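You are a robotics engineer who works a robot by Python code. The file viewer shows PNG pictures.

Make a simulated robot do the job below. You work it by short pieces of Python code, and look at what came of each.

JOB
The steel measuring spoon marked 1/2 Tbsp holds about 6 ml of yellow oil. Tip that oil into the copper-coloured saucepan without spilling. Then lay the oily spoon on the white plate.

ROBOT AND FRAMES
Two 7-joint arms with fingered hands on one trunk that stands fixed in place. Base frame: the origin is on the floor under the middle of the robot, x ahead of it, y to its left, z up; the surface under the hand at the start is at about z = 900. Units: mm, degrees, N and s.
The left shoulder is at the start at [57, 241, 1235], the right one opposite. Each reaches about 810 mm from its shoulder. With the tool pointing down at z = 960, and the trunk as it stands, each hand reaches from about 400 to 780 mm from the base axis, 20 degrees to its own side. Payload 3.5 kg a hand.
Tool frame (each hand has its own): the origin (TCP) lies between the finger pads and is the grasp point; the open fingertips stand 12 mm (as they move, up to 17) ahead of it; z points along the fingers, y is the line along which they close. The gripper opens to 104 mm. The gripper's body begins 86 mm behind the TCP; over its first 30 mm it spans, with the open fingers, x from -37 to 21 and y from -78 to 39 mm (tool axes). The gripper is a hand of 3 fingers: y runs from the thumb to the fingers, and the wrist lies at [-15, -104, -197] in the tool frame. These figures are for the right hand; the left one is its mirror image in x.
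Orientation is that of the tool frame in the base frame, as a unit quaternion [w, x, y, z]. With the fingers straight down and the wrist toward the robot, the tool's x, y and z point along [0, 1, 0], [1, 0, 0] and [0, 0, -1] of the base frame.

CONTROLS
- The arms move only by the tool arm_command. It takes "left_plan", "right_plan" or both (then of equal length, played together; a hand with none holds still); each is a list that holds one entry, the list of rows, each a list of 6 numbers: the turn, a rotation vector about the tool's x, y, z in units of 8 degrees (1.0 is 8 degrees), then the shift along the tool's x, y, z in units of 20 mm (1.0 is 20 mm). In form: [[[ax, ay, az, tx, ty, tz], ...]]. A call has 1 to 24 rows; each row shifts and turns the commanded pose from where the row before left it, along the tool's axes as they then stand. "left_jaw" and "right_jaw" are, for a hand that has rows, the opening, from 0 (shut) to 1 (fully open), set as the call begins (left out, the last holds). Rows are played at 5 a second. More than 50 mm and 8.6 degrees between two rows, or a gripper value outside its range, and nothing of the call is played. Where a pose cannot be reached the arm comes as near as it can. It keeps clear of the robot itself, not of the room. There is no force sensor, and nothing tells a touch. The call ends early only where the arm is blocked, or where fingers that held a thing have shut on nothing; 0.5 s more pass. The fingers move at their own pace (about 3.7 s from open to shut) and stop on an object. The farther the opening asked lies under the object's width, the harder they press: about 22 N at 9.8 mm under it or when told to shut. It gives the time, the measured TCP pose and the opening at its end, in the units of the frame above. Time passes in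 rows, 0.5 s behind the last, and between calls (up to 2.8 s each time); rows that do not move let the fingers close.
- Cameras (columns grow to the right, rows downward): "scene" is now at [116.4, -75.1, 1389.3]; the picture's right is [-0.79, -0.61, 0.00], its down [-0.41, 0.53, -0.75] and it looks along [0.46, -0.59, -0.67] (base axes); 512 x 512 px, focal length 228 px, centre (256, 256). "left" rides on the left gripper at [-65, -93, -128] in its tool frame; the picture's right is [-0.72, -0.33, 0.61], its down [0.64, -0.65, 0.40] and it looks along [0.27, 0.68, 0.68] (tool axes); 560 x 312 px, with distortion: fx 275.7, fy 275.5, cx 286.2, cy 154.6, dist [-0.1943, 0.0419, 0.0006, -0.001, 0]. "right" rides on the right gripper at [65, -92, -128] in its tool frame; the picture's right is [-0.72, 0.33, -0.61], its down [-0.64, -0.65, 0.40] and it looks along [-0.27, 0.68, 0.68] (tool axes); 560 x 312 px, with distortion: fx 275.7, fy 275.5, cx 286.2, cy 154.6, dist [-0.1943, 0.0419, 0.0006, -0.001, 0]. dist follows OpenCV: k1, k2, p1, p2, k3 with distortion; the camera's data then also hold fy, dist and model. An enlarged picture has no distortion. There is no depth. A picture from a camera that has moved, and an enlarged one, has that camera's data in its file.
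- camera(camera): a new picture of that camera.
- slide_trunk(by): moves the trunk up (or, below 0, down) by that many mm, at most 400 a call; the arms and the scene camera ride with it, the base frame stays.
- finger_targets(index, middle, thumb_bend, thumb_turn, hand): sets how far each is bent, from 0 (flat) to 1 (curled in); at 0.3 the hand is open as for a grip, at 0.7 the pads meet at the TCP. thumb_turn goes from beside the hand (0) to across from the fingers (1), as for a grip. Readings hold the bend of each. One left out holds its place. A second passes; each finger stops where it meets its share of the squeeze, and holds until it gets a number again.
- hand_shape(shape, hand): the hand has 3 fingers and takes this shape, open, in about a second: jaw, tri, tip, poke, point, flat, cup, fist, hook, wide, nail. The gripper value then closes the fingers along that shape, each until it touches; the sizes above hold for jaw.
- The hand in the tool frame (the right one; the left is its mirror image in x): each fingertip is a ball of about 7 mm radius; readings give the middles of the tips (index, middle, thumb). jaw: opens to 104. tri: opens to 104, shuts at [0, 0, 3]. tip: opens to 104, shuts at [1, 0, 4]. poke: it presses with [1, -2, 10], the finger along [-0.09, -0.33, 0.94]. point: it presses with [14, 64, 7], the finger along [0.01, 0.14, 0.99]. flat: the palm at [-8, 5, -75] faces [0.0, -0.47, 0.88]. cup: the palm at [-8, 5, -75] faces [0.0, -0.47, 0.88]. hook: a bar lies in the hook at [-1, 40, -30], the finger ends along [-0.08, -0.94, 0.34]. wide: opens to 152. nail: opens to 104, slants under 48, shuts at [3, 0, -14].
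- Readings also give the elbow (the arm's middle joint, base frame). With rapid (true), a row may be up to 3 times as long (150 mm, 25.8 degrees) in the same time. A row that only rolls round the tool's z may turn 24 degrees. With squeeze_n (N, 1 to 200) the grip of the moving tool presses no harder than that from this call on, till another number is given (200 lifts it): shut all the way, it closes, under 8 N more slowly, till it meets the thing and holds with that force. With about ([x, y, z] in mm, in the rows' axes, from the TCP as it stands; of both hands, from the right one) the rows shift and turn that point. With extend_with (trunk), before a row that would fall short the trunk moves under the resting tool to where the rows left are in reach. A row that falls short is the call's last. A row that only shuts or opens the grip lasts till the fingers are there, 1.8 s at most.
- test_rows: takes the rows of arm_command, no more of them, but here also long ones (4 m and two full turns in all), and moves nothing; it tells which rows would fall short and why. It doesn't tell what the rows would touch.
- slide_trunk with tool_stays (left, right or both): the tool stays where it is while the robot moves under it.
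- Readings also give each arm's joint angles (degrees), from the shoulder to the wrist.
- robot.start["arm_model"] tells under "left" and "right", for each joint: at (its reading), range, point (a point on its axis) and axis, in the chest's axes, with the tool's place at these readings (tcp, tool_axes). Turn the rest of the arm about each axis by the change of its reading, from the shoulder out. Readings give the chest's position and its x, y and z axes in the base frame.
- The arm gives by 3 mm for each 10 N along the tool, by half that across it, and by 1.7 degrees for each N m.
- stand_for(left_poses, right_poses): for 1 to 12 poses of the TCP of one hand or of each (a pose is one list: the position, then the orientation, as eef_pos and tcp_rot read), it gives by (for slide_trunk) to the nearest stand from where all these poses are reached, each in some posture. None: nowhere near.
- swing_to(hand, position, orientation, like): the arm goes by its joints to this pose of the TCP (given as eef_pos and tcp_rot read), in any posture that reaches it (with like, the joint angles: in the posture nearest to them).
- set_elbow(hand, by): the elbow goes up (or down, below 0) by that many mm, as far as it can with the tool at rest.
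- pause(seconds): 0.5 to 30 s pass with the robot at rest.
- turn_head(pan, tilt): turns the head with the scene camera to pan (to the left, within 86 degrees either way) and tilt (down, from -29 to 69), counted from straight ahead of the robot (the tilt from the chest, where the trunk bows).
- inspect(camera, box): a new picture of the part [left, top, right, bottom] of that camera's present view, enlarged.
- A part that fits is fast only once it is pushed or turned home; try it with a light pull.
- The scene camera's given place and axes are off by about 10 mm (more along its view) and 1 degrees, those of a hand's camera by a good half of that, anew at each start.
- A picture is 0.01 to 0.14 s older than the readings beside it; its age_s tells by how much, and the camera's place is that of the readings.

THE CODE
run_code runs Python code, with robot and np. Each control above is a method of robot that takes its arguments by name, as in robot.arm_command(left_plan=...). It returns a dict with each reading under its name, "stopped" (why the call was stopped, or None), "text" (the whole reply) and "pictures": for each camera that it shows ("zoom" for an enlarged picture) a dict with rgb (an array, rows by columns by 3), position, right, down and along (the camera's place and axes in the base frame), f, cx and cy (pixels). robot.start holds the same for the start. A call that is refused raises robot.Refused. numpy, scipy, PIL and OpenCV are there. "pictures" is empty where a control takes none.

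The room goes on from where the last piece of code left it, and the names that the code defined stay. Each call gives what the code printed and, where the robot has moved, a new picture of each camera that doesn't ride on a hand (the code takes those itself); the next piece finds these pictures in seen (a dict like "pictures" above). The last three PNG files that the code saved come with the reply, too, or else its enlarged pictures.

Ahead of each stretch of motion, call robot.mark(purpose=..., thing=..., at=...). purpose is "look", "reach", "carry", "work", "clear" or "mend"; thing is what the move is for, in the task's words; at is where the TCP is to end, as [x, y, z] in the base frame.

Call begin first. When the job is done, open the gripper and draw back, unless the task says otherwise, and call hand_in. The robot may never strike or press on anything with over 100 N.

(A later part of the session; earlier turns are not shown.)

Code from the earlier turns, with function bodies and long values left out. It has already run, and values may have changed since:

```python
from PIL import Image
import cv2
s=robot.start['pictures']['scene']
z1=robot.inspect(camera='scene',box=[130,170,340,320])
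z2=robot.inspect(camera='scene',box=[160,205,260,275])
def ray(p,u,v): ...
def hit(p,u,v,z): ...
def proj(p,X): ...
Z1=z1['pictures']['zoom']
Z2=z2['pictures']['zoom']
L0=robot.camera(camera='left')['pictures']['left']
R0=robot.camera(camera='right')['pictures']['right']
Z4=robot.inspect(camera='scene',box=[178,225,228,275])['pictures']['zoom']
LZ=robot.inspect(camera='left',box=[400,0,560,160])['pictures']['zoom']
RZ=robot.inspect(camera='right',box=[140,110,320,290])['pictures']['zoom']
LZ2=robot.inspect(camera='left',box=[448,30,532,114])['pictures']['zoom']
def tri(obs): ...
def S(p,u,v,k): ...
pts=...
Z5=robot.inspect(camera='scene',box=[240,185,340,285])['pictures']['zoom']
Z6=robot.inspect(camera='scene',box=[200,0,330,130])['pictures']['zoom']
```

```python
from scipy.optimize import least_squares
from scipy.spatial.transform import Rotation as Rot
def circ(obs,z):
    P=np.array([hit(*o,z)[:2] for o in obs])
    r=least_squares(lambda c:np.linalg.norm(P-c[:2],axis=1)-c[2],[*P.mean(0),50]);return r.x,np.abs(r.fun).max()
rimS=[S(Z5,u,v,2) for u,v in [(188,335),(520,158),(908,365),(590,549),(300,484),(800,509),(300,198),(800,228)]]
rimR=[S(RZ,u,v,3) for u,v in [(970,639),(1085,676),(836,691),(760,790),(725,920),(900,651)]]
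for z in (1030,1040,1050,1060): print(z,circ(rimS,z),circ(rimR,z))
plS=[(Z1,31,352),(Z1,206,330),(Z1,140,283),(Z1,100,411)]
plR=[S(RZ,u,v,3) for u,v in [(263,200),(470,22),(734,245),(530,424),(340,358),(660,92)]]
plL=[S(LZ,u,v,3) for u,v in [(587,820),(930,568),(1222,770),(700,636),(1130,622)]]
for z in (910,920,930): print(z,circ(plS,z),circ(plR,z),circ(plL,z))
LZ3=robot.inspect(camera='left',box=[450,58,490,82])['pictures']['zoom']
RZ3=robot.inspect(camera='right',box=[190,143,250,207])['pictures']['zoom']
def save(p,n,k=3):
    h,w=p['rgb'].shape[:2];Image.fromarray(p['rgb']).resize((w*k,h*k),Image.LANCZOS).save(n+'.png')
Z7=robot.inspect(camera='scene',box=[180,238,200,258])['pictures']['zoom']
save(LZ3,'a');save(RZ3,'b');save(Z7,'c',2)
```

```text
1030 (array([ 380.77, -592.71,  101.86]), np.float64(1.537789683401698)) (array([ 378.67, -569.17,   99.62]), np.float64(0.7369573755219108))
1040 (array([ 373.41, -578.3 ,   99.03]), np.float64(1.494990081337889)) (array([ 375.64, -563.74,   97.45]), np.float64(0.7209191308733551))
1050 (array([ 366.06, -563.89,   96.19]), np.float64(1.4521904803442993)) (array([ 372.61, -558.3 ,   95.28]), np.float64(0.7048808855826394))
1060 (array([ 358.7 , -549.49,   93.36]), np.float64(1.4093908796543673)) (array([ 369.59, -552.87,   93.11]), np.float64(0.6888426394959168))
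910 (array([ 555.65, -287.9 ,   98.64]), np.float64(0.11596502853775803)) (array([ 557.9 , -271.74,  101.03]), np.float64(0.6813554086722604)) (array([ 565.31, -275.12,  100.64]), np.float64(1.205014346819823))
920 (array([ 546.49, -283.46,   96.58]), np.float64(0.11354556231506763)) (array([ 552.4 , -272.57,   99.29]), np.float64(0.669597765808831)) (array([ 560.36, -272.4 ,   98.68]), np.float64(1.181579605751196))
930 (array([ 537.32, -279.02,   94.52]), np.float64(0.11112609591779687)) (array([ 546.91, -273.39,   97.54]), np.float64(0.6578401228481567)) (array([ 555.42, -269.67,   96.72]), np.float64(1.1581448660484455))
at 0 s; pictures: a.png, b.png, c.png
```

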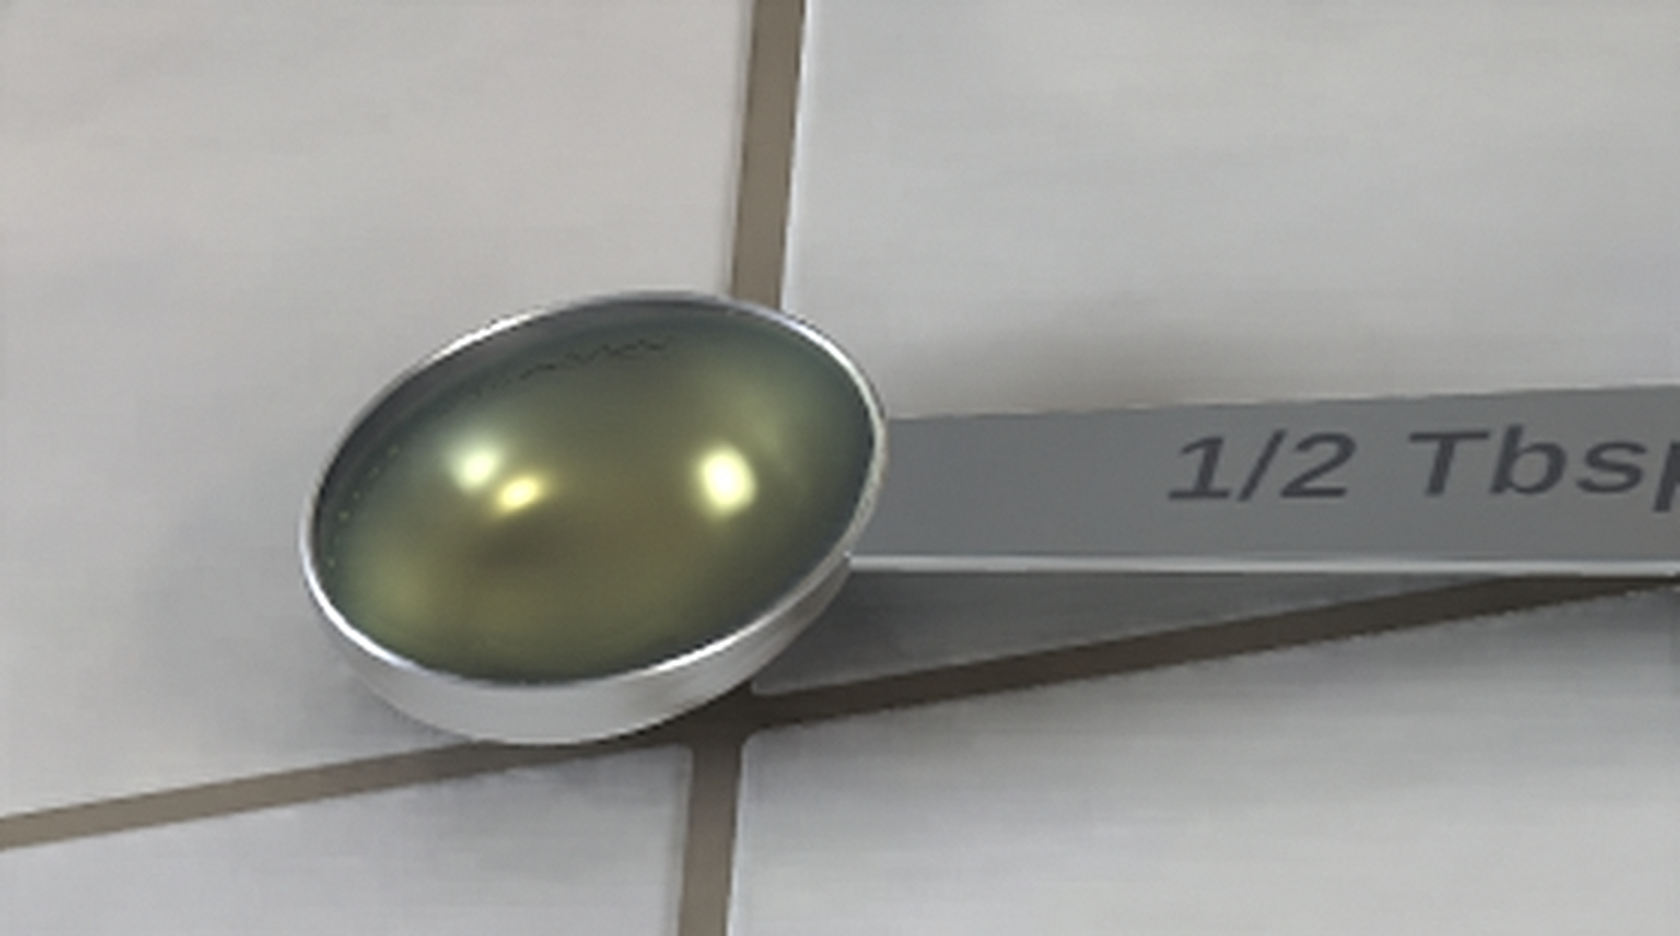

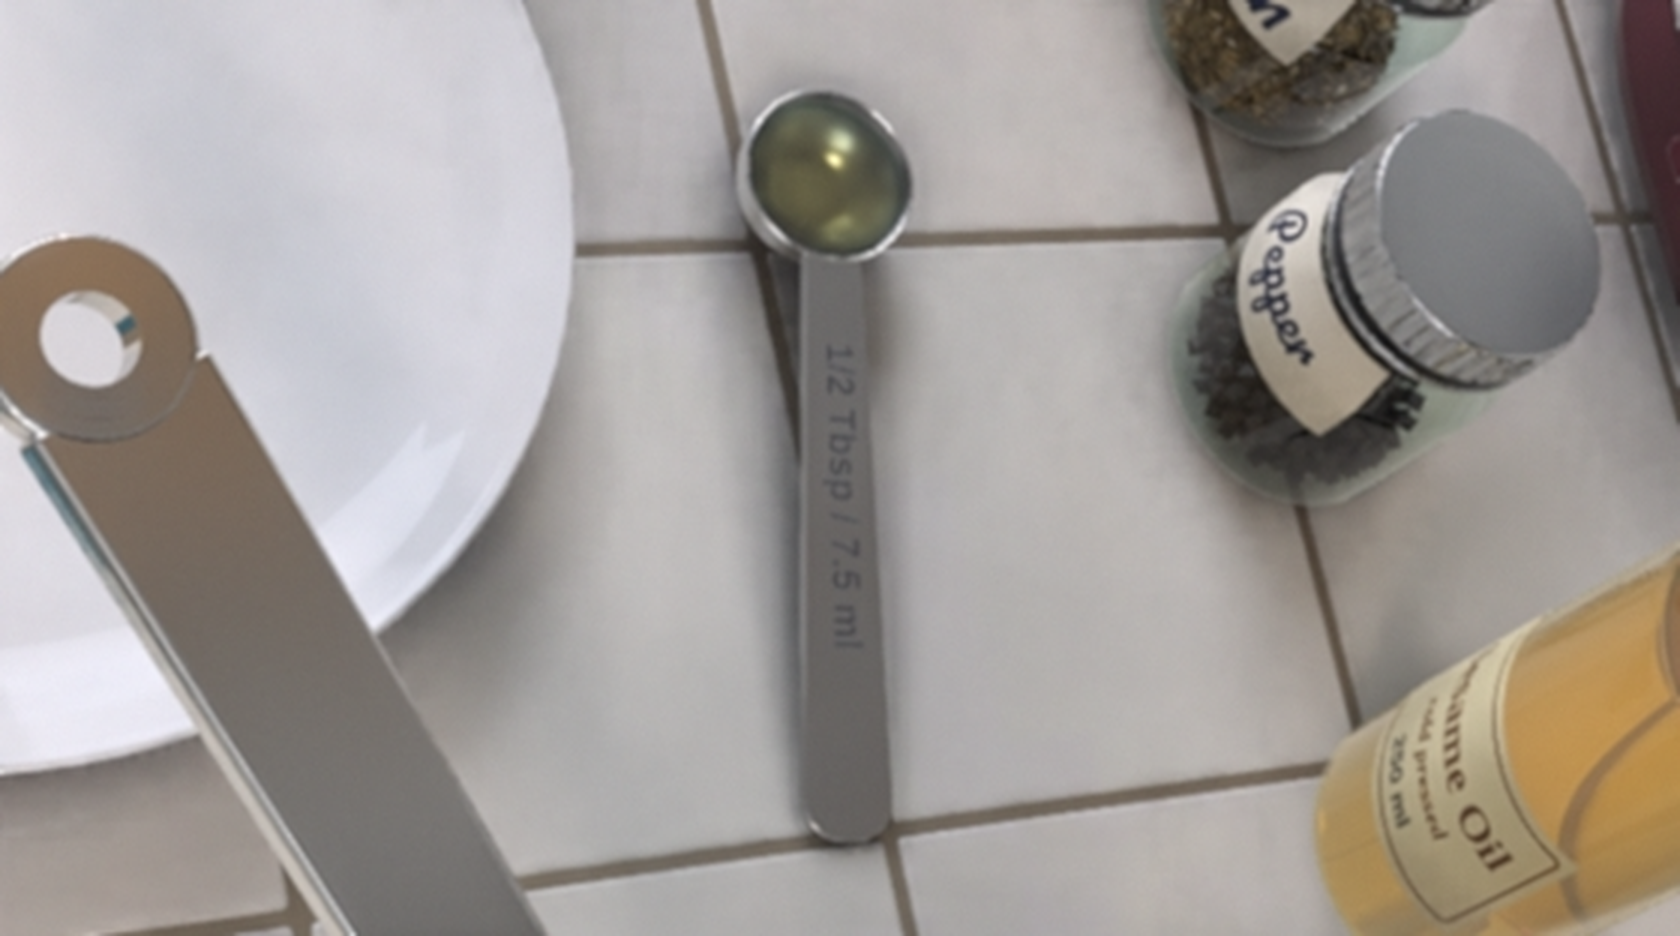

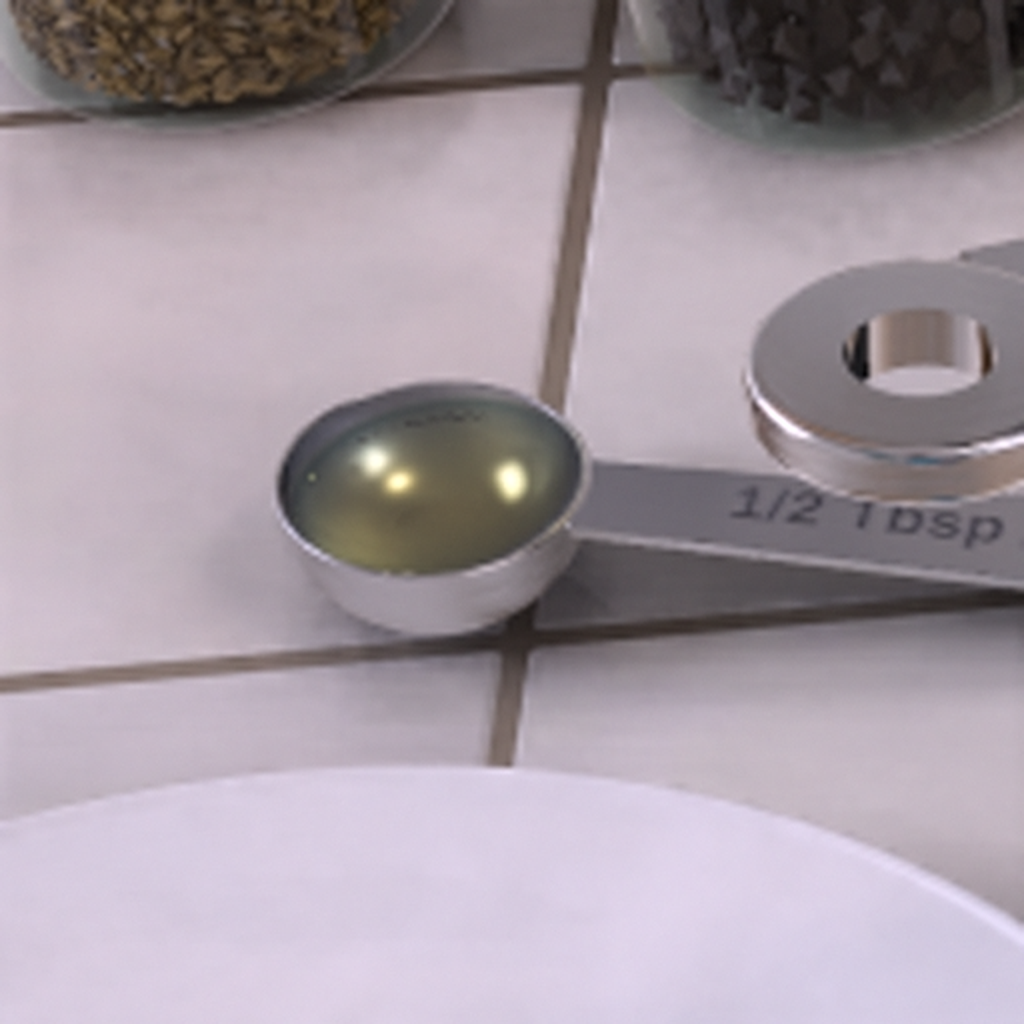

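```python
def fitrim(obs,c0,r0=16.,fixr=False):
    # one view: centre on z=c0[2] plane, radius, tilt
    def f(x):
        c=np.array([x[0],x[1],c0[2]]);n=np.array([x[2],x[3],1.]);n/=np.linalg.norm(n);out=[]
        for o in obs:
            p,d=ray(*o);X=p+d*((c-p)@n)/(d@n);out.append(np.linalg.norm(X-c)-x[4])
        return out
    r=least_squares(f,[c0[0],c0[1],0,0,r0]);return r.x[:2],np.degrees(np.arctan(r.x[2:4])),r.x[4],np.abs(r.fun).max()
oL=[S(LZ3,u,v,3) for u,v in [(305,540),(330,470),(400,390),(500,326),(650,294),(780,318),(850,372),(880,450),(845,548),(750,630),(650,672),(520,688),(400,664),(335,612)]]
oS=[S(Z7,u,v,2) for u,v in [(278,490),(305,430),(370,392),(445,382),(530,397),(575,432),(588,470),(565,520),(500,560),(410,576),(335,560),(292,526)]]
print(fitrim(oL,[651,-383,917]));print(fitrim(oS,[651,-383,917]))
for uv,z in [((802,270),915),((861,270),915),((801,450),910.5),((873,450),910.5),((804,800),902),((890,800),902),((848,843),901.5),((829,175),917)]: print(uv,hit(*S(RZ3,*uv,3),z))
im=Image.fromarray(LZ3['rgb']).crop((90,85,310,260)).resize((1320,1050),Image.BICUBIC);im.save('a.png')
AM=robot.start['arm_model']['right']
def fk(q,cpos=None,cax=None):
    cpos=np.array(robot.start['chest position'] if cpos is None else cpos);C=np.array(robot.start['chest axes'] if cax is None else cax).T
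    R=np.eye(3);t=np.zeros(3);P=[];A=[]
    for i in range(7):
        p=np.array(AM['point'][i]);a=np.array(AM['axis'][i]);a=a/np.linalg.norm(a)
        P.append(cpos+C@(R@p+t));A.append(C@R@a)
        Ri=Rot.from_rotvec(a*np.radians(q[i]-AM['at'][i])).as_matrix()
        t=t+R@(p-Ri@p);R=R@Ri
    return cpos+C@(R@np.array(AM['tcp'])+t),C@R@np.array(AM['tool_axes']).T,np.array(P),np.array(A)
print(fk(robot.start['right_joint angles']))
```

```text
(array([ 658.48, -382.35]), array([-6.23, -2.43]), np.float64(15.365625160965596), np.float64(0.3103190592204861))
(array([ 643.44, -391.6 ]), array([-5.15, -2.93]), np.float64(15.148189597963155), np.float64(0.1884554125315514))
(802, 270) [ 634.61 -388.    915.  ]
(861, 270) [ 642.37 -396.2   915.  ]
(801, 450) [ 608.9  -406.68  910.5 ]
(873, 450) [ 617.88 -416.82  910.5 ]
(804, 800) [ 561.53 -442.28  902.  ]
(890, 800) [ 571.2  -454.62  902.  ]
(848, 843) [ 560.4  -452.63  901.5 ]
(829, 175) [ 652.35 -381.61  917.  ]
(array([ 331.22, -383.46, 1362.29]), array([[-0.,  1.,  0.],
       [ 1.,  0., -0.],
       [-0.,  0., -1.]]), array([[  56.53, -172.9 , 1235.63],
       [  56.54, -239.9 , 1235.63],
       [  73.87, -326.38, 1255.99],
       [ 125.72, -519.82, 1328.62],
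       [ 163.67, -497.43, 1411.25],
       [ 226.83, -398.16, 1559.56],
       [ 259.9 , -398.3 , 1515.64]]), array([[ 0.  , -1.  ,  0.  ],
       [ 0.76,  0.  , -0.65],
       [ 0.19, -0.96,  0.23],
       [-0.9 , -0.08,  0.43],
       [ 0.33,  0.52,  0.78],
       [ 0.46, -0.82,  0.35],
       [ 0.6 , -0.  , -0.8 ]]))
at 0 s; pictures: a.png
```

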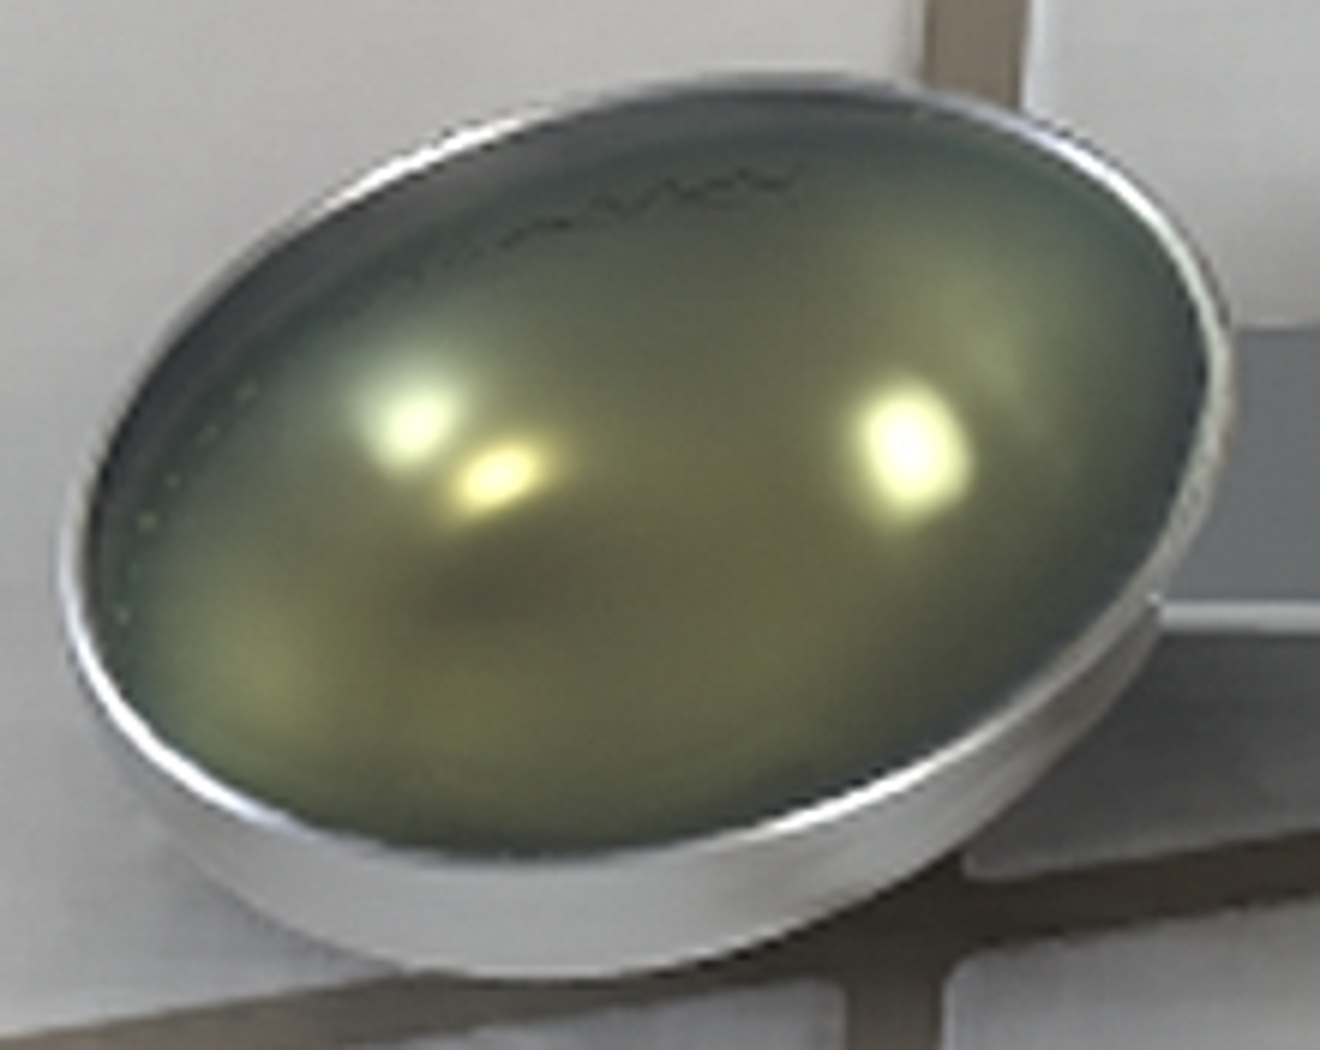

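```python
RNG=np.array(AM['range'])
UP=np.array([0,0,1.])
def Rz(a): return Rot.from_euler('z',a,degrees=True).as_matrix()
def toolR(az,pitch=0.):
    # az: azimuth of tool x (handle end -> bowl); pitch>0: bowl end up
    d=np.array([np.cos(np.radians(az)),np.sin(np.radians(az)),0]);c,s_=np.cos(np.radians(pitch)),np.sin(np.radians(pitch))
    x=d*c+UP*s_;z=-UP*c+d*s_;return np.c_[x,np.cross(z,x),z]
def ik(q,p,R,cpos=None,cax=None):
    q=np.array(q,float)
    for _ in range(40):
        t,Rr,P,A=fk(q,cpos,cax)
        e=np.r_[(p-t)/300,Rot.from_matrix(R@Rr.T).as_rotvec()]
        if np.linalg.norm(e)<1e-3:break
        J=np.r_[np.cross(A,t-P).T/300,A.T]
        dq=J.T@np.linalg.solve(J@J.T+1e-4*np.eye(6),e)
        q=np.clip(q+np.degrees(dq)*min(1,0.2/np.abs(dq).max()),RNG[:,0],RNG[:,1])
    return q,np.linalg.norm(e)
def lerp(p0,R0,p1,R1,s_): return p0+(p1-p0)*s_,Rot.from_rotvec(Rot.from_matrix(R1@R0.T).as_rotvec()*s_).as_matrix()@R0
PAN=np.array([372,-558,1050.])
hn=np.array([.93,-.369,0])
OBS={'handle':np.array([np.array([470,-296,1071.])*(1-a)+np.array([410,-442,1056.])*a+hn*w for a in np.linspace(0,1,25) for w in(-14,0,14)]),
'pan':np.array([PAN+[96*np.cos(a),96*np.sin(a),-h] for a in np.linspace(0,6.28,60) for h in(0,30,60,100)]),
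'bottle':np.array([[620+r*np.cos(a),-542+r*np.sin(a),z] for a in np.linspace(0,6.28,12) for r,z in((25,930),(25,970),(25,1020),(14,1082))]),
'jars':np.array([[x+26*np.cos(a),y+26*np.sin(a),z] for a in np.linspace(0,6.28,12) for z in(930,976) for x,y in((691,-475),(750,-432))])}
def segd(X,a,b):
    u=np.clip((X-a)@(b-a)/max((b-a)@(b-a),1e-9),0,1);return np.linalg.norm(X-a-u[:,None]*(b-a),axis=1).min()
def clear(p,R,elb):
    T=lambda v:p+R@np.array(v,float)
    caps={'fore':(T([-15,-104,-197]),elb,38),'body':(T([-15,-104,-197]),T([-8,-40,-110]),38),'knuck':(T([-8,-45,-100]),T([-8,12,-90]),33),'cam':(T([65,-92,-128]),T([40,-92,-140]),28),'fing':(T([-3,25,-80]),T([-3,25,-20]),20),'thumb':(T([0,-50,-80]),T([0,-15,0]),12)}
    return min((round(segd(X,a,b)-r),k,o) for k,(a,b,r) in caps.items() for o,X in OBS.items())
def quat2R(q): return Rot.from_quat([q[1],q[2],q[3],q[0]]).as_matrix()
def R2q(R): x,y,z,w=Rot.from_matrix(R).as_quat();return [w,x,y,z]
def sim(q,poses,cpos=None,cax=None):
    cl=[];em=0
    for p,R in poses:
        q,e=ik(q,p,R,cpos,cax);em=max(em,e);el=fk(q,cpos,cax)[2][3];cl.append(clear(p,R,el))
    return q,el,min(cl),round(em,3)
def line(a,b,n=12): return [lerp(*a,*b,s_) for s_ in np.linspace(0,1,n+1)[1:]]
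P0=(np.array(robot.start['right_eef_pos']),quat2R(robot.start['right_tcp_rot']))
AZ=37.7
G=(np.array([617,-409,914.]),toolR(AZ,7))
BOWL=np.array([45,0,3.])
def pourpose(az,phi,th,lip):
    u=np.array([np.cos(np.radians(phi)),np.sin(np.radians(phi)),0])
    R=toolR(az)@Rot.from_rotvec(np.cross(u,[0,0,1.])*np.radians(th)).as_matrix()
    return lip-R@(BOWL+15*u),R
for h in (0,100):
    cp=np.array(robot.start['chest position'])+[0,0,h]
    r=sim(robot.start['right_joint angles'],line((P0[0]+UP*h,P0[1]),(G[0]+UP*90,G[1]),20)+line((G[0]+UP*90,G[1]),G),cp);print(h,'grasp',r)
    U=(G[0]+UP*190,toolR(AZ))
    r1=sim(r[0],line(G,U),cp);print('lift',r1)
    for az0,az1,phi in [(38,90,0),(70,90,0),(70,110,20),(60,120,30),(80,130,45),(38,20,0),(38,20,30)]:
        lip=PAN+[0,0,35]
        r2=sim(r1[0],line(U,pourpose(az0,phi,0,lip)),cp)
        r3=sim(r2[0],[pourpose(az0+(az1-az0)*a,phi,105*a,lip-UP*30*a) for a in np.linspace(0,1,20)],cp)
        print(az0,az1,phi,'\n  ',r2,'\n  ',r3)
```

```text
0 grasp (array([  89.82,   47.92, -105.45,   75.03,   50.64,  -62.23,   99.27]), array([ 277.13, -445.2 , 1204.26]), (24, 'fore', 'handle'), np.float64(0.0))
lift (array([ 110.06,   45.99, -100.92,   73.87,   63.15,  -85.34,   80.29]), array([ 280.78, -437.2 , 1286.41]), (32, 'fing', 'jars'), np.float64(0.0))
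38 90 0 
   (array([119.97, 111.23, -96.58, 118.92,  58.64, -87.9 ,  55.68]), array([ -17.56, -531.37, 1198.94]), (34, 'thumb', 'pan'), np.float64(0.0)) 
   (array([  89.07,   82.85, -121.99,  132.96,  -31.71, -112.63,   14.96]), array([ 116.01, -536.12, 1213.13]), (12, 'knuck', 'handle'), np.float64(0.0))
70 90 0 
   (array([119.32, 110.02, -95.7 , 103.47,  77.62, -71.61,  13.29]), array([ -12.42, -533.07, 1202.65]), (34, 'thumb', 'pan'), np.float64(0.0)) 
   (array([  85.71,   83.09, -118.4 ,  132.96,  -32.07, -112.36,   14.49]), array([ 114.53, -536.27, 1211.27]), (12, 'knuck', 'handle'), np.float64(0.0))
70 110 20 
   (array([119.45, 110.93, -95.46, 104.66,  77.51, -72.05,  13.51]), array([ -16.63, -531.82, 1200.76]), (34, 'thumb', 'pan'), np.float64(0.0)) 
   (array([  91.36,   80.83, -115.57,  132.39,  -14.24, -110.1 ,   -2.33]), array([ 128.95, -533.52, 1217.38]), (3, 'knuck', 'handle'), np.float64(0.0))
60 120 30 
   (array([119.74, 112.67, -95.37, 111.04,  70.25, -75.87,  27.66]), array([ -24.56, -529.23, 1196.88]), (35, 'thumb', 'pan'), np.float64(0.0)) 
   (array([  96.06,   78.46, -117.03,  130.44,   -4.83, -110.31,   -9.33]), array([ 141.98, -530.29, 1222.74]), (-3, 'knuck', 'handle'), np.float64(0.0))
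80 130 45 
   (array([119.3 , 109.65, -95.52, 100.08,  85.04, -70.59,   0.07]), array([ -10.73, -533.56, 1203.52]), (34, 'thumb', 'pan'), np.float64(0.0)) 
   (array([  99.87,   71.  , -116.68,  121.55,   12.42, -114.21,  -17.11]), array([ 179.63, -516.7 , 1231.13]), (-10, 'knuck', 'handle'), np.float64(0.0))
38 20 0 
   (array([119.97, 111.23, -96.58, 118.92,  58.64, -87.9 ,  55.68]), array([ -17.56, -531.37, 1198.94]), (34, 'thumb', 'pan'), np.float64(0.0)) 
   (array([ 104.47,   31.78, -147.  ,   61.33,   63.6 , -115.  ,   35.92]), array([ 321.83, -385.43, 1251.02]), (-6, 'cam', 'handle'), np.float64(0.336))
38 20 30 
   (array([120.04, 111.75, -96.46, 120.75,  58.63, -88.75,  56.7 ]), array([ -19.94, -530.61, 1197.83]), (34, 'thumb', 'pan'), np.float64(0.0)) 
   (array([  86.25,   26.4 , -147.  ,    3.82,   82.97, -114.52,  -11.41]), array([ 325.65, -359.96, 1165.22]), (-2, 'body', 'bottle'), np.float64(0.313))
100 grasp (array([  78.69,   39.99, -107.98,   60.6 ,   46.68,  -50.6 ,  104.35]), array([ 291.36, -412.79, 1253.43]), (28, 'fore', 'handle'), np.float64(0.0))
lift (array([ 100.75,   46.24, -104.95,   75.06,   58.58,  -75.96,   88.33]), array([ 285.01, -438.53, 1347.4 ]), (32, 'fing', 'jars'), np.float64(0.0))
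38 90 0 
   (array([ 105.12,  112.28, -106.29,  118.9 ,   49.18,  -67.91,   67.75]), array([ -29.85, -529.45, 1313.48]), (34, 'thumb', 'pan'), np.float64(0.0)) 
   (array([  65.8 ,   71.53, -114.28,  117.42,  -34.1 , -115.  ,   28.6 ]), array([ 154.75, -517.66, 1264.96]), (12, 'knuck', 'handle'), np.float64(0.04))
70 90 0 
   (array([ 105.05,  110.96, -105.14,  103.44,   74.74,  -48.54,   17.6 ]), array([ -23.21, -531.47, 1315.21]), (34, 'thumb', 'pan'), np.float64(0.0)) 
   (array([  66.35,   71.45, -114.94,  117.42,  -33.9 , -115.  ,   28.79]), array([ 155.51, -517.53, 1265.52]), (12, 'knuck', 'handle'), np.float64(0.043))
70 110 20 
   (array([ 104.95,  111.92, -104.99,  104.64,   74.36,  -48.72,   17.9 ]), array([ -28.05, -530.07, 1314.66]), (34, 'thumb', 'pan'), np.float64(0.0)) 
   (array([  79.38,   70.01, -122.01,  119.09,  -16.47, -112.2 ,   14.96]), array([ 172.96, -515.01, 1285.11]), (3, 'knuck', 'handle'), np.float64(0.0))
60 120 30 
   (array([ 104.73,  113.76, -105.03,  111.02,   63.46,  -53.  ,   35.85]), array([ -37.28, -527.13, 1313.55]), (35, 'thumb', 'pan'), np.float64(0.0)) 
   (array([  82.77,   68.7 , -122.22,  118.14,   -7.85, -110.19,    7.49]), array([ 181.79, -512.06, 1290.58]), (-3, 'knuck', 'handle'), np.float64(0.0))
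80 130 45 
   (array([ 105.65,  110.64, -105.36,  100.06,   85.45,  -47.44,    0.14]), array([ -21.37, -531.92, 1314.55]), (34, 'thumb', 'pan'), np.float64(0.0)) 
   (array([  86.75,   63.02, -121.05,  110.66,   10.25, -110.01,   -2.1 ]), array([ 210.92, -497.5 , 1295.63]), (-10, 'knuck', 'handle'), np.float64(0.0))
38 20 0 
   (array([ 105.12,  112.28, -106.29,  118.9 ,   49.18,  -67.91,   67.75]), array([ -29.85, -529.45, 1313.48]), (34, 'thumb', 'pan'), np.float64(0.0)) 
   (array([  84.11,   25.9 , -147.  ,   39.49,   64.31, -115.  ,   35.51]), array([ 323.85, -357.55, 1255.03]), (-6, 'cam', 'handle'), np.float64(0.103))
38 20 30 
   (array([ 105.03,  112.84, -106.34,  120.73,   48.6 ,  -68.71,   68.83]), array([ -32.68, -528.56, 1313.14]), (34, 'thumb', 'pan'), np.float64(0.0)) 
   (array([  79.89,   27.8 , -136.67,   10.56,   82.61, -114.59,    2.85]), array([ 316.  , -363.11, 1239.25]), (-2, 'body', 'bottle'), np.float64(0.302))
at 0 s; pictures: none, as the robot has not moved
```

```python
for h in (0,):
    cp=np.array(robot.start['chest position'])+[0,0,h]
    r=sim(robot.start['right_joint angles'],line((P0[0]+UP*h,P0[1]),(G[0]+UP*90,G[1]),20)+line((G[0]+UP*90,G[1]),G),cp)
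    r1=sim(r[0],line(G,U),cp)
    for phi in (-30,-15,0,20,45,70,90):
      for az1 in (80,100,120,140,160,190,220):
        az0=min(az1,90)
        lip=PAN+[0,-5,35]
        r2=sim(r1[0],line(U,pourpose(az0,phi,0,lip),6),cp)
        r3=sim(r2[0],[pourpose(az0+(az1-az0)*a,phi,105*a,lip-UP*20*a) for a in np.linspace(0,1,12)],cp)
        m=np.minimum(r3[0]-RNG[:,0],RNG[:,1]-r3[0]).min()
        if r3[3]<0.01: print(phi,az1,round(m),r3[0].round(),r3[1].round(),r3[2])
```

```text
-30 120 10 [ 124.  133. -137.  105.   39.   53.  -48.] [-103. -474. 1128.] (8, 'body', 'pan')
-15 80 6 [  90.   89. -128.  133.  -48. -109.   29.] [  83. -541. 1215.] (14, 'body', 'pan')
-15 140 21 [  97.  122. -126.  107.   51.   60.  -63.] [ -82. -509. 1217.] (17, 'body', 'pan')
-15 160 1 [ 169.  145. -119.   85.  142.  -81. -164.] [   3. -433. 1008.] (18, 'body', 'pan')
0 100 7 [  90.   94. -124.  137.  -41.  -97.   16.] [  56. -542. 1220.] (23, 'body', 'pan')
0 120 6 [ 124.  131. -141.  136.  -59.  -41.   15.] [ -97. -479. 1130.] (23, 'body', 'pan')
0 140 0 [ 133.  147. -129.  126.    0.   12.  -42.] [-125. -423. 1077.] (24, 'body', 'pan')
20 120 6 [  89.   91. -114.  138.  -22.  -96.   -5.] [  74. -542. 1222.] (16, 'knuck', 'handle')
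20 140 3 [ 100.  114. -125.  141.  -37.  -59.   -4.] [ -43. -525. 1211.] (17, 'knuck', 'pan')
20 160 7 [ 124.  140. -127.  133.   -7.   -5.  -45.] [-126. -452. 1119.] (18, 'knuck', 'pan')
45 140 8 [  98.   80. -114.  130.    4. -107.  -24.] [ 137. -532. 1227.] (-1, 'knuck', 'handle')
45 160 3 [  95.   97. -114.  141.  -10.  -82.  -31.] [  44. -542. 1224.] (2, 'knuck', 'pan')
45 190 6 [ 111.  130. -121.  138.   -1.  -22.  -62.] [-109. -487. 1175.] (2, 'knuck', 'pan')
70 100 0 [  94.   34. -125.   26.   65. -115.  -39.] [ 320. -387. 1209.] (-18, 'fing', 'pan')
70 120 0 [ 105.   46. -128.   68.   59. -115.  -27.] [ 281. -442. 1255.] (-17, 'fing', 'pan')
70 140 0 [ 108.   56. -124.   94.   45. -115.  -28.] [ 245. -476. 1258.] (-17, 'knuck', 'pan')
70 160 2 [ 105.   67. -120.  115.   28. -113.  -35.] [ 198. -508. 1244.] (-18, 'fing', 'pan')
70 190 7 [ 101.   90. -119.  137.    4.  -92.  -52.] [  84. -541. 1224.] (-18, 'knuck', 'pan')
70 220 3 [ 105.  122. -120.  141.   -1.  -39.  -78.] [ -77. -510. 1201.] (-18, 'knuck', 'pan')
90 140 0 [  99.   40. -126.   50.   67. -115.  -48.] [ 302. -417. 1231.] (-24, 'knuck', 'pan')
90 160 0 [ 104.   50. -125.   80.   56. -115.  -43.] [ 268. -457. 1250.] (-25, 'knuck', 'pan')
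90 190 3 [ 109.   64. -127.  114.   34. -112.  -49.] [ 208. -502. 1252.] (-26, 'knuck', 'pan')
90 220 7 [ 106.   88. -127.  137.    5.  -94.  -69.] [  90. -541. 1224.] (-25, 'knuck', 'pan')
at 0 s; pictures: none, as the robot has not moved
```

```python
for h in (90,140):
    cp=np.array(robot.start['chest position'])+[0,0,h]
    r=sim(robot.start['right_joint angles'],line((P0[0]+UP*h,P0[1]),(G[0]+UP*90,G[1]),20)+line((G[0]+UP*90,G[1]),G),cp);print(h,r)
    r1=sim(r[0],line(G,U),cp)
    for phi in (-15,0,15):
      for az1 in (90,100,110,120,130,140):
        az0=min(az1,90)
        lip=PAN+[0,-5,35]
        r2=sim(r1[0],line(U,pourpose(az0,phi,0,lip),6),cp)
        r3=sim(r2[0],[pourpose(az0+(az1-az0)*a,phi,105*a,lip-UP*20*a) for a in np.linspace(0,1,12)],cp)
        m=np.minimum(r3[0]-RNG[:,0],RNG[:,1]-r3[0]).min()
        if r3[3]<0.01: print(phi,az1,round(m),r3[0].round(),r3[1].round(),r3[2])
pl=lambda P:[*map(float,P[0]),*map(float,R2q(P[1]))]
print(robot.stand_for(right_poses=[pl(G),pl(U),pl(pourpose(110,0,0,lip)),pl(pourpose(110,0,50,lip)),pl(pourpose(110,0,105,lip))])['text'])
def torows(start,poses):
    rows=[];p,R=start
    for p1,R1 in poses:
        rows.append([*(np.degrees(Rot.from_matrix(R.T@R1).as_rotvec())/8),*(R.T@(p1-p)/20)]);p,R=p1,R1
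    return [[float(v) for v in r] for r in rows]
print(robot.test_rows(right_plan=[torows(P0,[(G[0]+UP*90,G[1]),G,U,pourpose(110,0,0,lip),pourpose(110,0,50,lip),pourpose(110,0,105,lip-UP*20)])]))
```

```text
90 (array([  79.87,   41.03, -107.8 ,   62.56,   46.88,  -51.87,  104.05]), array([ 290.  , -417.23, 1249.22]), (28, 'fore', 'handle'), np.float64(0.0))
-15 90 0 [  87.   78. -147.  119.  -53. -115.   51.] [ 129. -532. 1289.] (15, 'body', 'pan')
-15 140 2 [ 139.  139. -145.   93.   10.   55.  -41.] [ -87. -450. 1161.] (17, 'body', 'pan')
0 100 6 [  83.   79. -135.  124.  -42. -109.   32.] [ 126. -532. 1289.] (23, 'body', 'pan')
0 110 2 [  90.   87. -145.  124.  -54.  -98.   36.] [  88. -540. 1299.] (23, 'body', 'pan')
0 120 0 [  93.   96. -147.  123.  -67.  -84.   41.] [  37. -541. 1303.] (23, 'body', 'pan')
15 110 7 [  79.   77. -122.  124.  -27. -108.   15.] [ 139. -529. 1285.] (17, 'knuck', 'handle')
15 120 17 [  79.   84. -125.  127.  -38.  -97.   17.] [ 102. -538. 1294.] (20, 'knuck', 'pan')
15 130 15 [  83.   92. -132.  128.  -50.  -85.   20.] [  60. -542. 1305.] (20, 'knuck', 'pan')
15 140 4 [  96.  103. -143.  127.  -64.  -68.   25.] [   3. -537. 1303.] (20, 'knuck', 'pan')
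140 (array([  73.75,   35.08, -108.47,   51.06,   46.66,  -45.1 ,  104.6 ]), array([ 296.15, -390.91, 1268.05]), (28, 'fore', 'handle'), np.float64(0.0))
-15 100 0 [  75.   73. -147.  108.  -58. -115.   64.] [ 143. -524. 1317.] (15, 'body', 'pan')
-15 140 0 [ 151.  147. -146.   83.   -5.   61.  -34.] [ -65. -419. 1164.] (17, 'body', 'pan')
0 100 0 [  78.   69. -139.  114.  -37. -115.   42.] [ 168. -515. 1317.] (23, 'body', 'pan')
0 110 0 [  82.   74. -147.  115.  -48. -108.   46.] [ 145. -526. 1329.] (23, 'body', 'pan')
0 120 0 [  81.   81. -147.  113.  -62.  -99.   50.] [ 108. -536. 1336.] (23, 'body', 'pan')
15 110 5 [  75.   70. -126.  116.  -25. -110.   25.] [ 169. -515. 1315.] (17, 'knuck', 'handle')
15 120 13 [  74.   76. -130.  119.  -37. -102.   25.] [ 138. -527. 1324.] (20, 'knuck', 'pan')
15 130 12 [  76.   82. -135.  119.  -49.  -93.   29.] [ 107. -536. 1336.] (20, 'knuck', 'pan')
15 140 3 [  83.   88. -144.  118.  -62.  -83.   34.] [  76. -541. 1347.] (20, 'knuck', 'pan')
by: 0.0
{'stopped': None, 'text': 'every row is in reach\nright fingertips at the last pose, as now bent (base frame): [[421.0, -530.0, 1118.0], [421.0, -527.0, 1134.0], [310.0, -568.0, 1123.0]]', 'every row is in reach': '', 'right fingertips at the last pose, as now bent (base frame)': [[421.0, -530.0, 1118.0], [421.0, -527.0, 1134.0], [310.0, -568.0, 1123.0]], 'pictures': {}}
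at 0 s; pictures: scene
```

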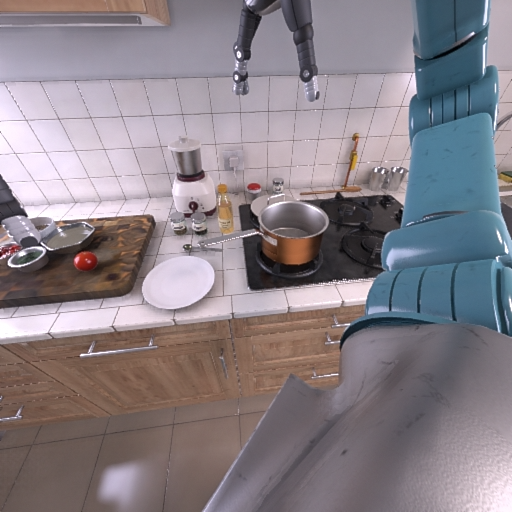

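```python
for phi in (0,15,25):
  for az in (90,100,110,120,130):
    ps=[(G[0]+UP*90,G[1]),G,U,pourpose(90,phi,0,lip)]+[pourpose(90+(az-90)*a,phi,115*a,lip-UP*20*a) for a in np.linspace(0,1,12)[1:]]
    t=robot.test_rows(right_plan=[torows(P0,ps)])['text'].split('\nright fingertips')[0]
    print(phi,az,t[:260])
```

```text
0 90 every row is in reach
0 100 every row is in reach
0 110 every row is in reach
0 120 every row is in reach
0 130 every row is in reach
15 90 right hand would fall short: row 14, 15 (row 14: joint 3, 6 at its end (1 is at the shoulder); short by 11.0 mm and 9.0 degrees; another posture of the arm reaches the last pose; with extend_with the robot looks for a place from which the rows are in reach)
15 100 every row is in reach
15 110 every row is in reach
15 120 every row is in reach
15 130 every row is in reach
25 90 right hand would fall short: row 14, 15 (row 14: joint 3, 6 at its end (1 is at the shoulder); short by 8.0 mm and 7.0 degrees; another posture of the arm reaches the last pose; with extend_with the robot looks for a place from which the rows are in reach)
25 100 right hand would fall short: row 14, 15 (row 14: joint 3, 6 at its end (1 is at the shoulder); short by 5.0 mm and 4.0 degrees; another posture of the arm reaches the last pose; with extend_with the robot looks for a place from which the rows are in reach)
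25 110 every row is in reach
25 120 every row is in reach
25 130 every row is in reach
at 0 s; pictures: scene
```

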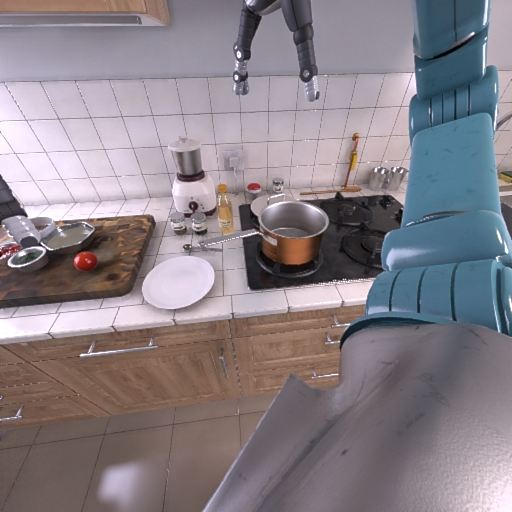

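```python
mj=lambda a:a**3*(10-15*a+6*a*a)
ss=lambda a:0.5-0.5*np.cos(np.pi*a)
CUR=P0;LAST=None
def ang(R1,R2): return np.degrees(Rot.from_matrix(R1.T@R2).as_rotvec())
def go(poses,**kw):
    global CUR,LAST
    r=robot.arm_command(right_plan=[torows(CUR,poses)],**kw);CUR=poses[-1];LAST=r
    for k in ('stopped','time_s','right_eef_pos','right_tcp_rot','right_width','right_bend','right_fingertips','right_joint angles','right_elbow','chest position'): print(k,r.get(k))
    print('err',np.array(r['right_eef_pos'])-CUR[0],ang(CUR[1],quat2R(r['right_tcp_rot'])),'clear',clear(np.array(r['right_eef_pos']),quat2R(r['right_tcp_rot']),np.array(r['right_elbow'])))
    return r
def smooth(a,b,n,f=ss): return [lerp(*a,*b,f(s_)) for s_ in np.linspace(0,1,n+1)[1:]]
PRE=(G[0]+UP*60,G[1])
robot.mark(purpose='reach',thing='steel measuring spoon',at=[float(v) for v in G[0]])
r=go(smooth(CUR,PRE,20),right_jaw=0.32)
print(r['text'])
R1=robot.camera(camera='right')['pictures']['right'];save(R1,'a')
S1=robot.inspect(camera='scene',box=[140,150,290,300])['pictures']['zoom'];save(S1,'b',2)
L1=robot.inspect(camera='left',box=[440,0,560,110])['pictures']['zoom'];save(L1,'c')
```

```text
stopped None
time_s 4.3
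right_eef_pos [615.0, -407.4, 974.5]
right_tcp_rot [-0.021, 0.945, 0.323, 0.056]
right_width 33.8
right_bend [0.58, 0.57, 0.57, 1.0]
right_fingertips [[5.9, 22.9, 4.1], [-10.8, 23.6, 4.0], [-0.4, -24.0, 2.1]]
right_joint angles [95.8, 50.9, -102.7, 80.1, 54.0, -69.2, 95.0]
right_elbow [265.4, -456.0, 1229.3]
chest position [36.7, 0.6, 1237.9]
err [-2.   1.6  0.5] [ 0.21 -0.15 -0.03] clear (37, 'fing', 'jars')
time_s: 4.3
left_eef_pos: [404.0, -70.1, 1296.8]
left_tcp_rot: [0.0, 0.707, 0.708, 0.0]
left_width: 104.3
left_shape: jaw
left_bend: [0.3, 0.3, 0.3, 0.97]
left_fingertips: [[-6.9, 57.9, 2.9], [11.5, 59.3, 5.1], [0.0, -59.3, 2.3]]
left_joint angles: [132.5, 0.5, -78.1, 86.8, -91.1, 101.9, -93.8]
left_elbow: [297.0, 215.0, 1418.3]
right_eef_pos: [615.0, -407.4, 974.5]
right_tcp_rot: [-0.021, 0.945, 0.323, 0.056]
right_width: 33.8
right_shape: jaw
right_bend: [0.58, 0.57, 0.57, 1.0]
right_fingertips: [[5.9, 22.9, 4.1], [-10.8, 23.6, 4.0], [-0.4, -24.0, 2.1]]
right_joint angles: [95.8, 50.9, -102.7, 80.1, 54.0, -69.2, 95.0]
right_elbow: [265.4, -456.0, 1229.3]
right joints allow a turn about the tool's z of: [60.0, -50.0]
trunk travel left (down, up): [-331.0, 423.0]
chest position: [36.7, 0.6, 1237.9]
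chest axes: [[0.9946, 0.0, -0.1037], [0.0, 1.0, 0.0], [0.1037, 0.0, 0.9946]]
head pan, tilt: [-52.2, 41.8]
at 4 s; pictures: scene, a.png, b.png, c.png
```

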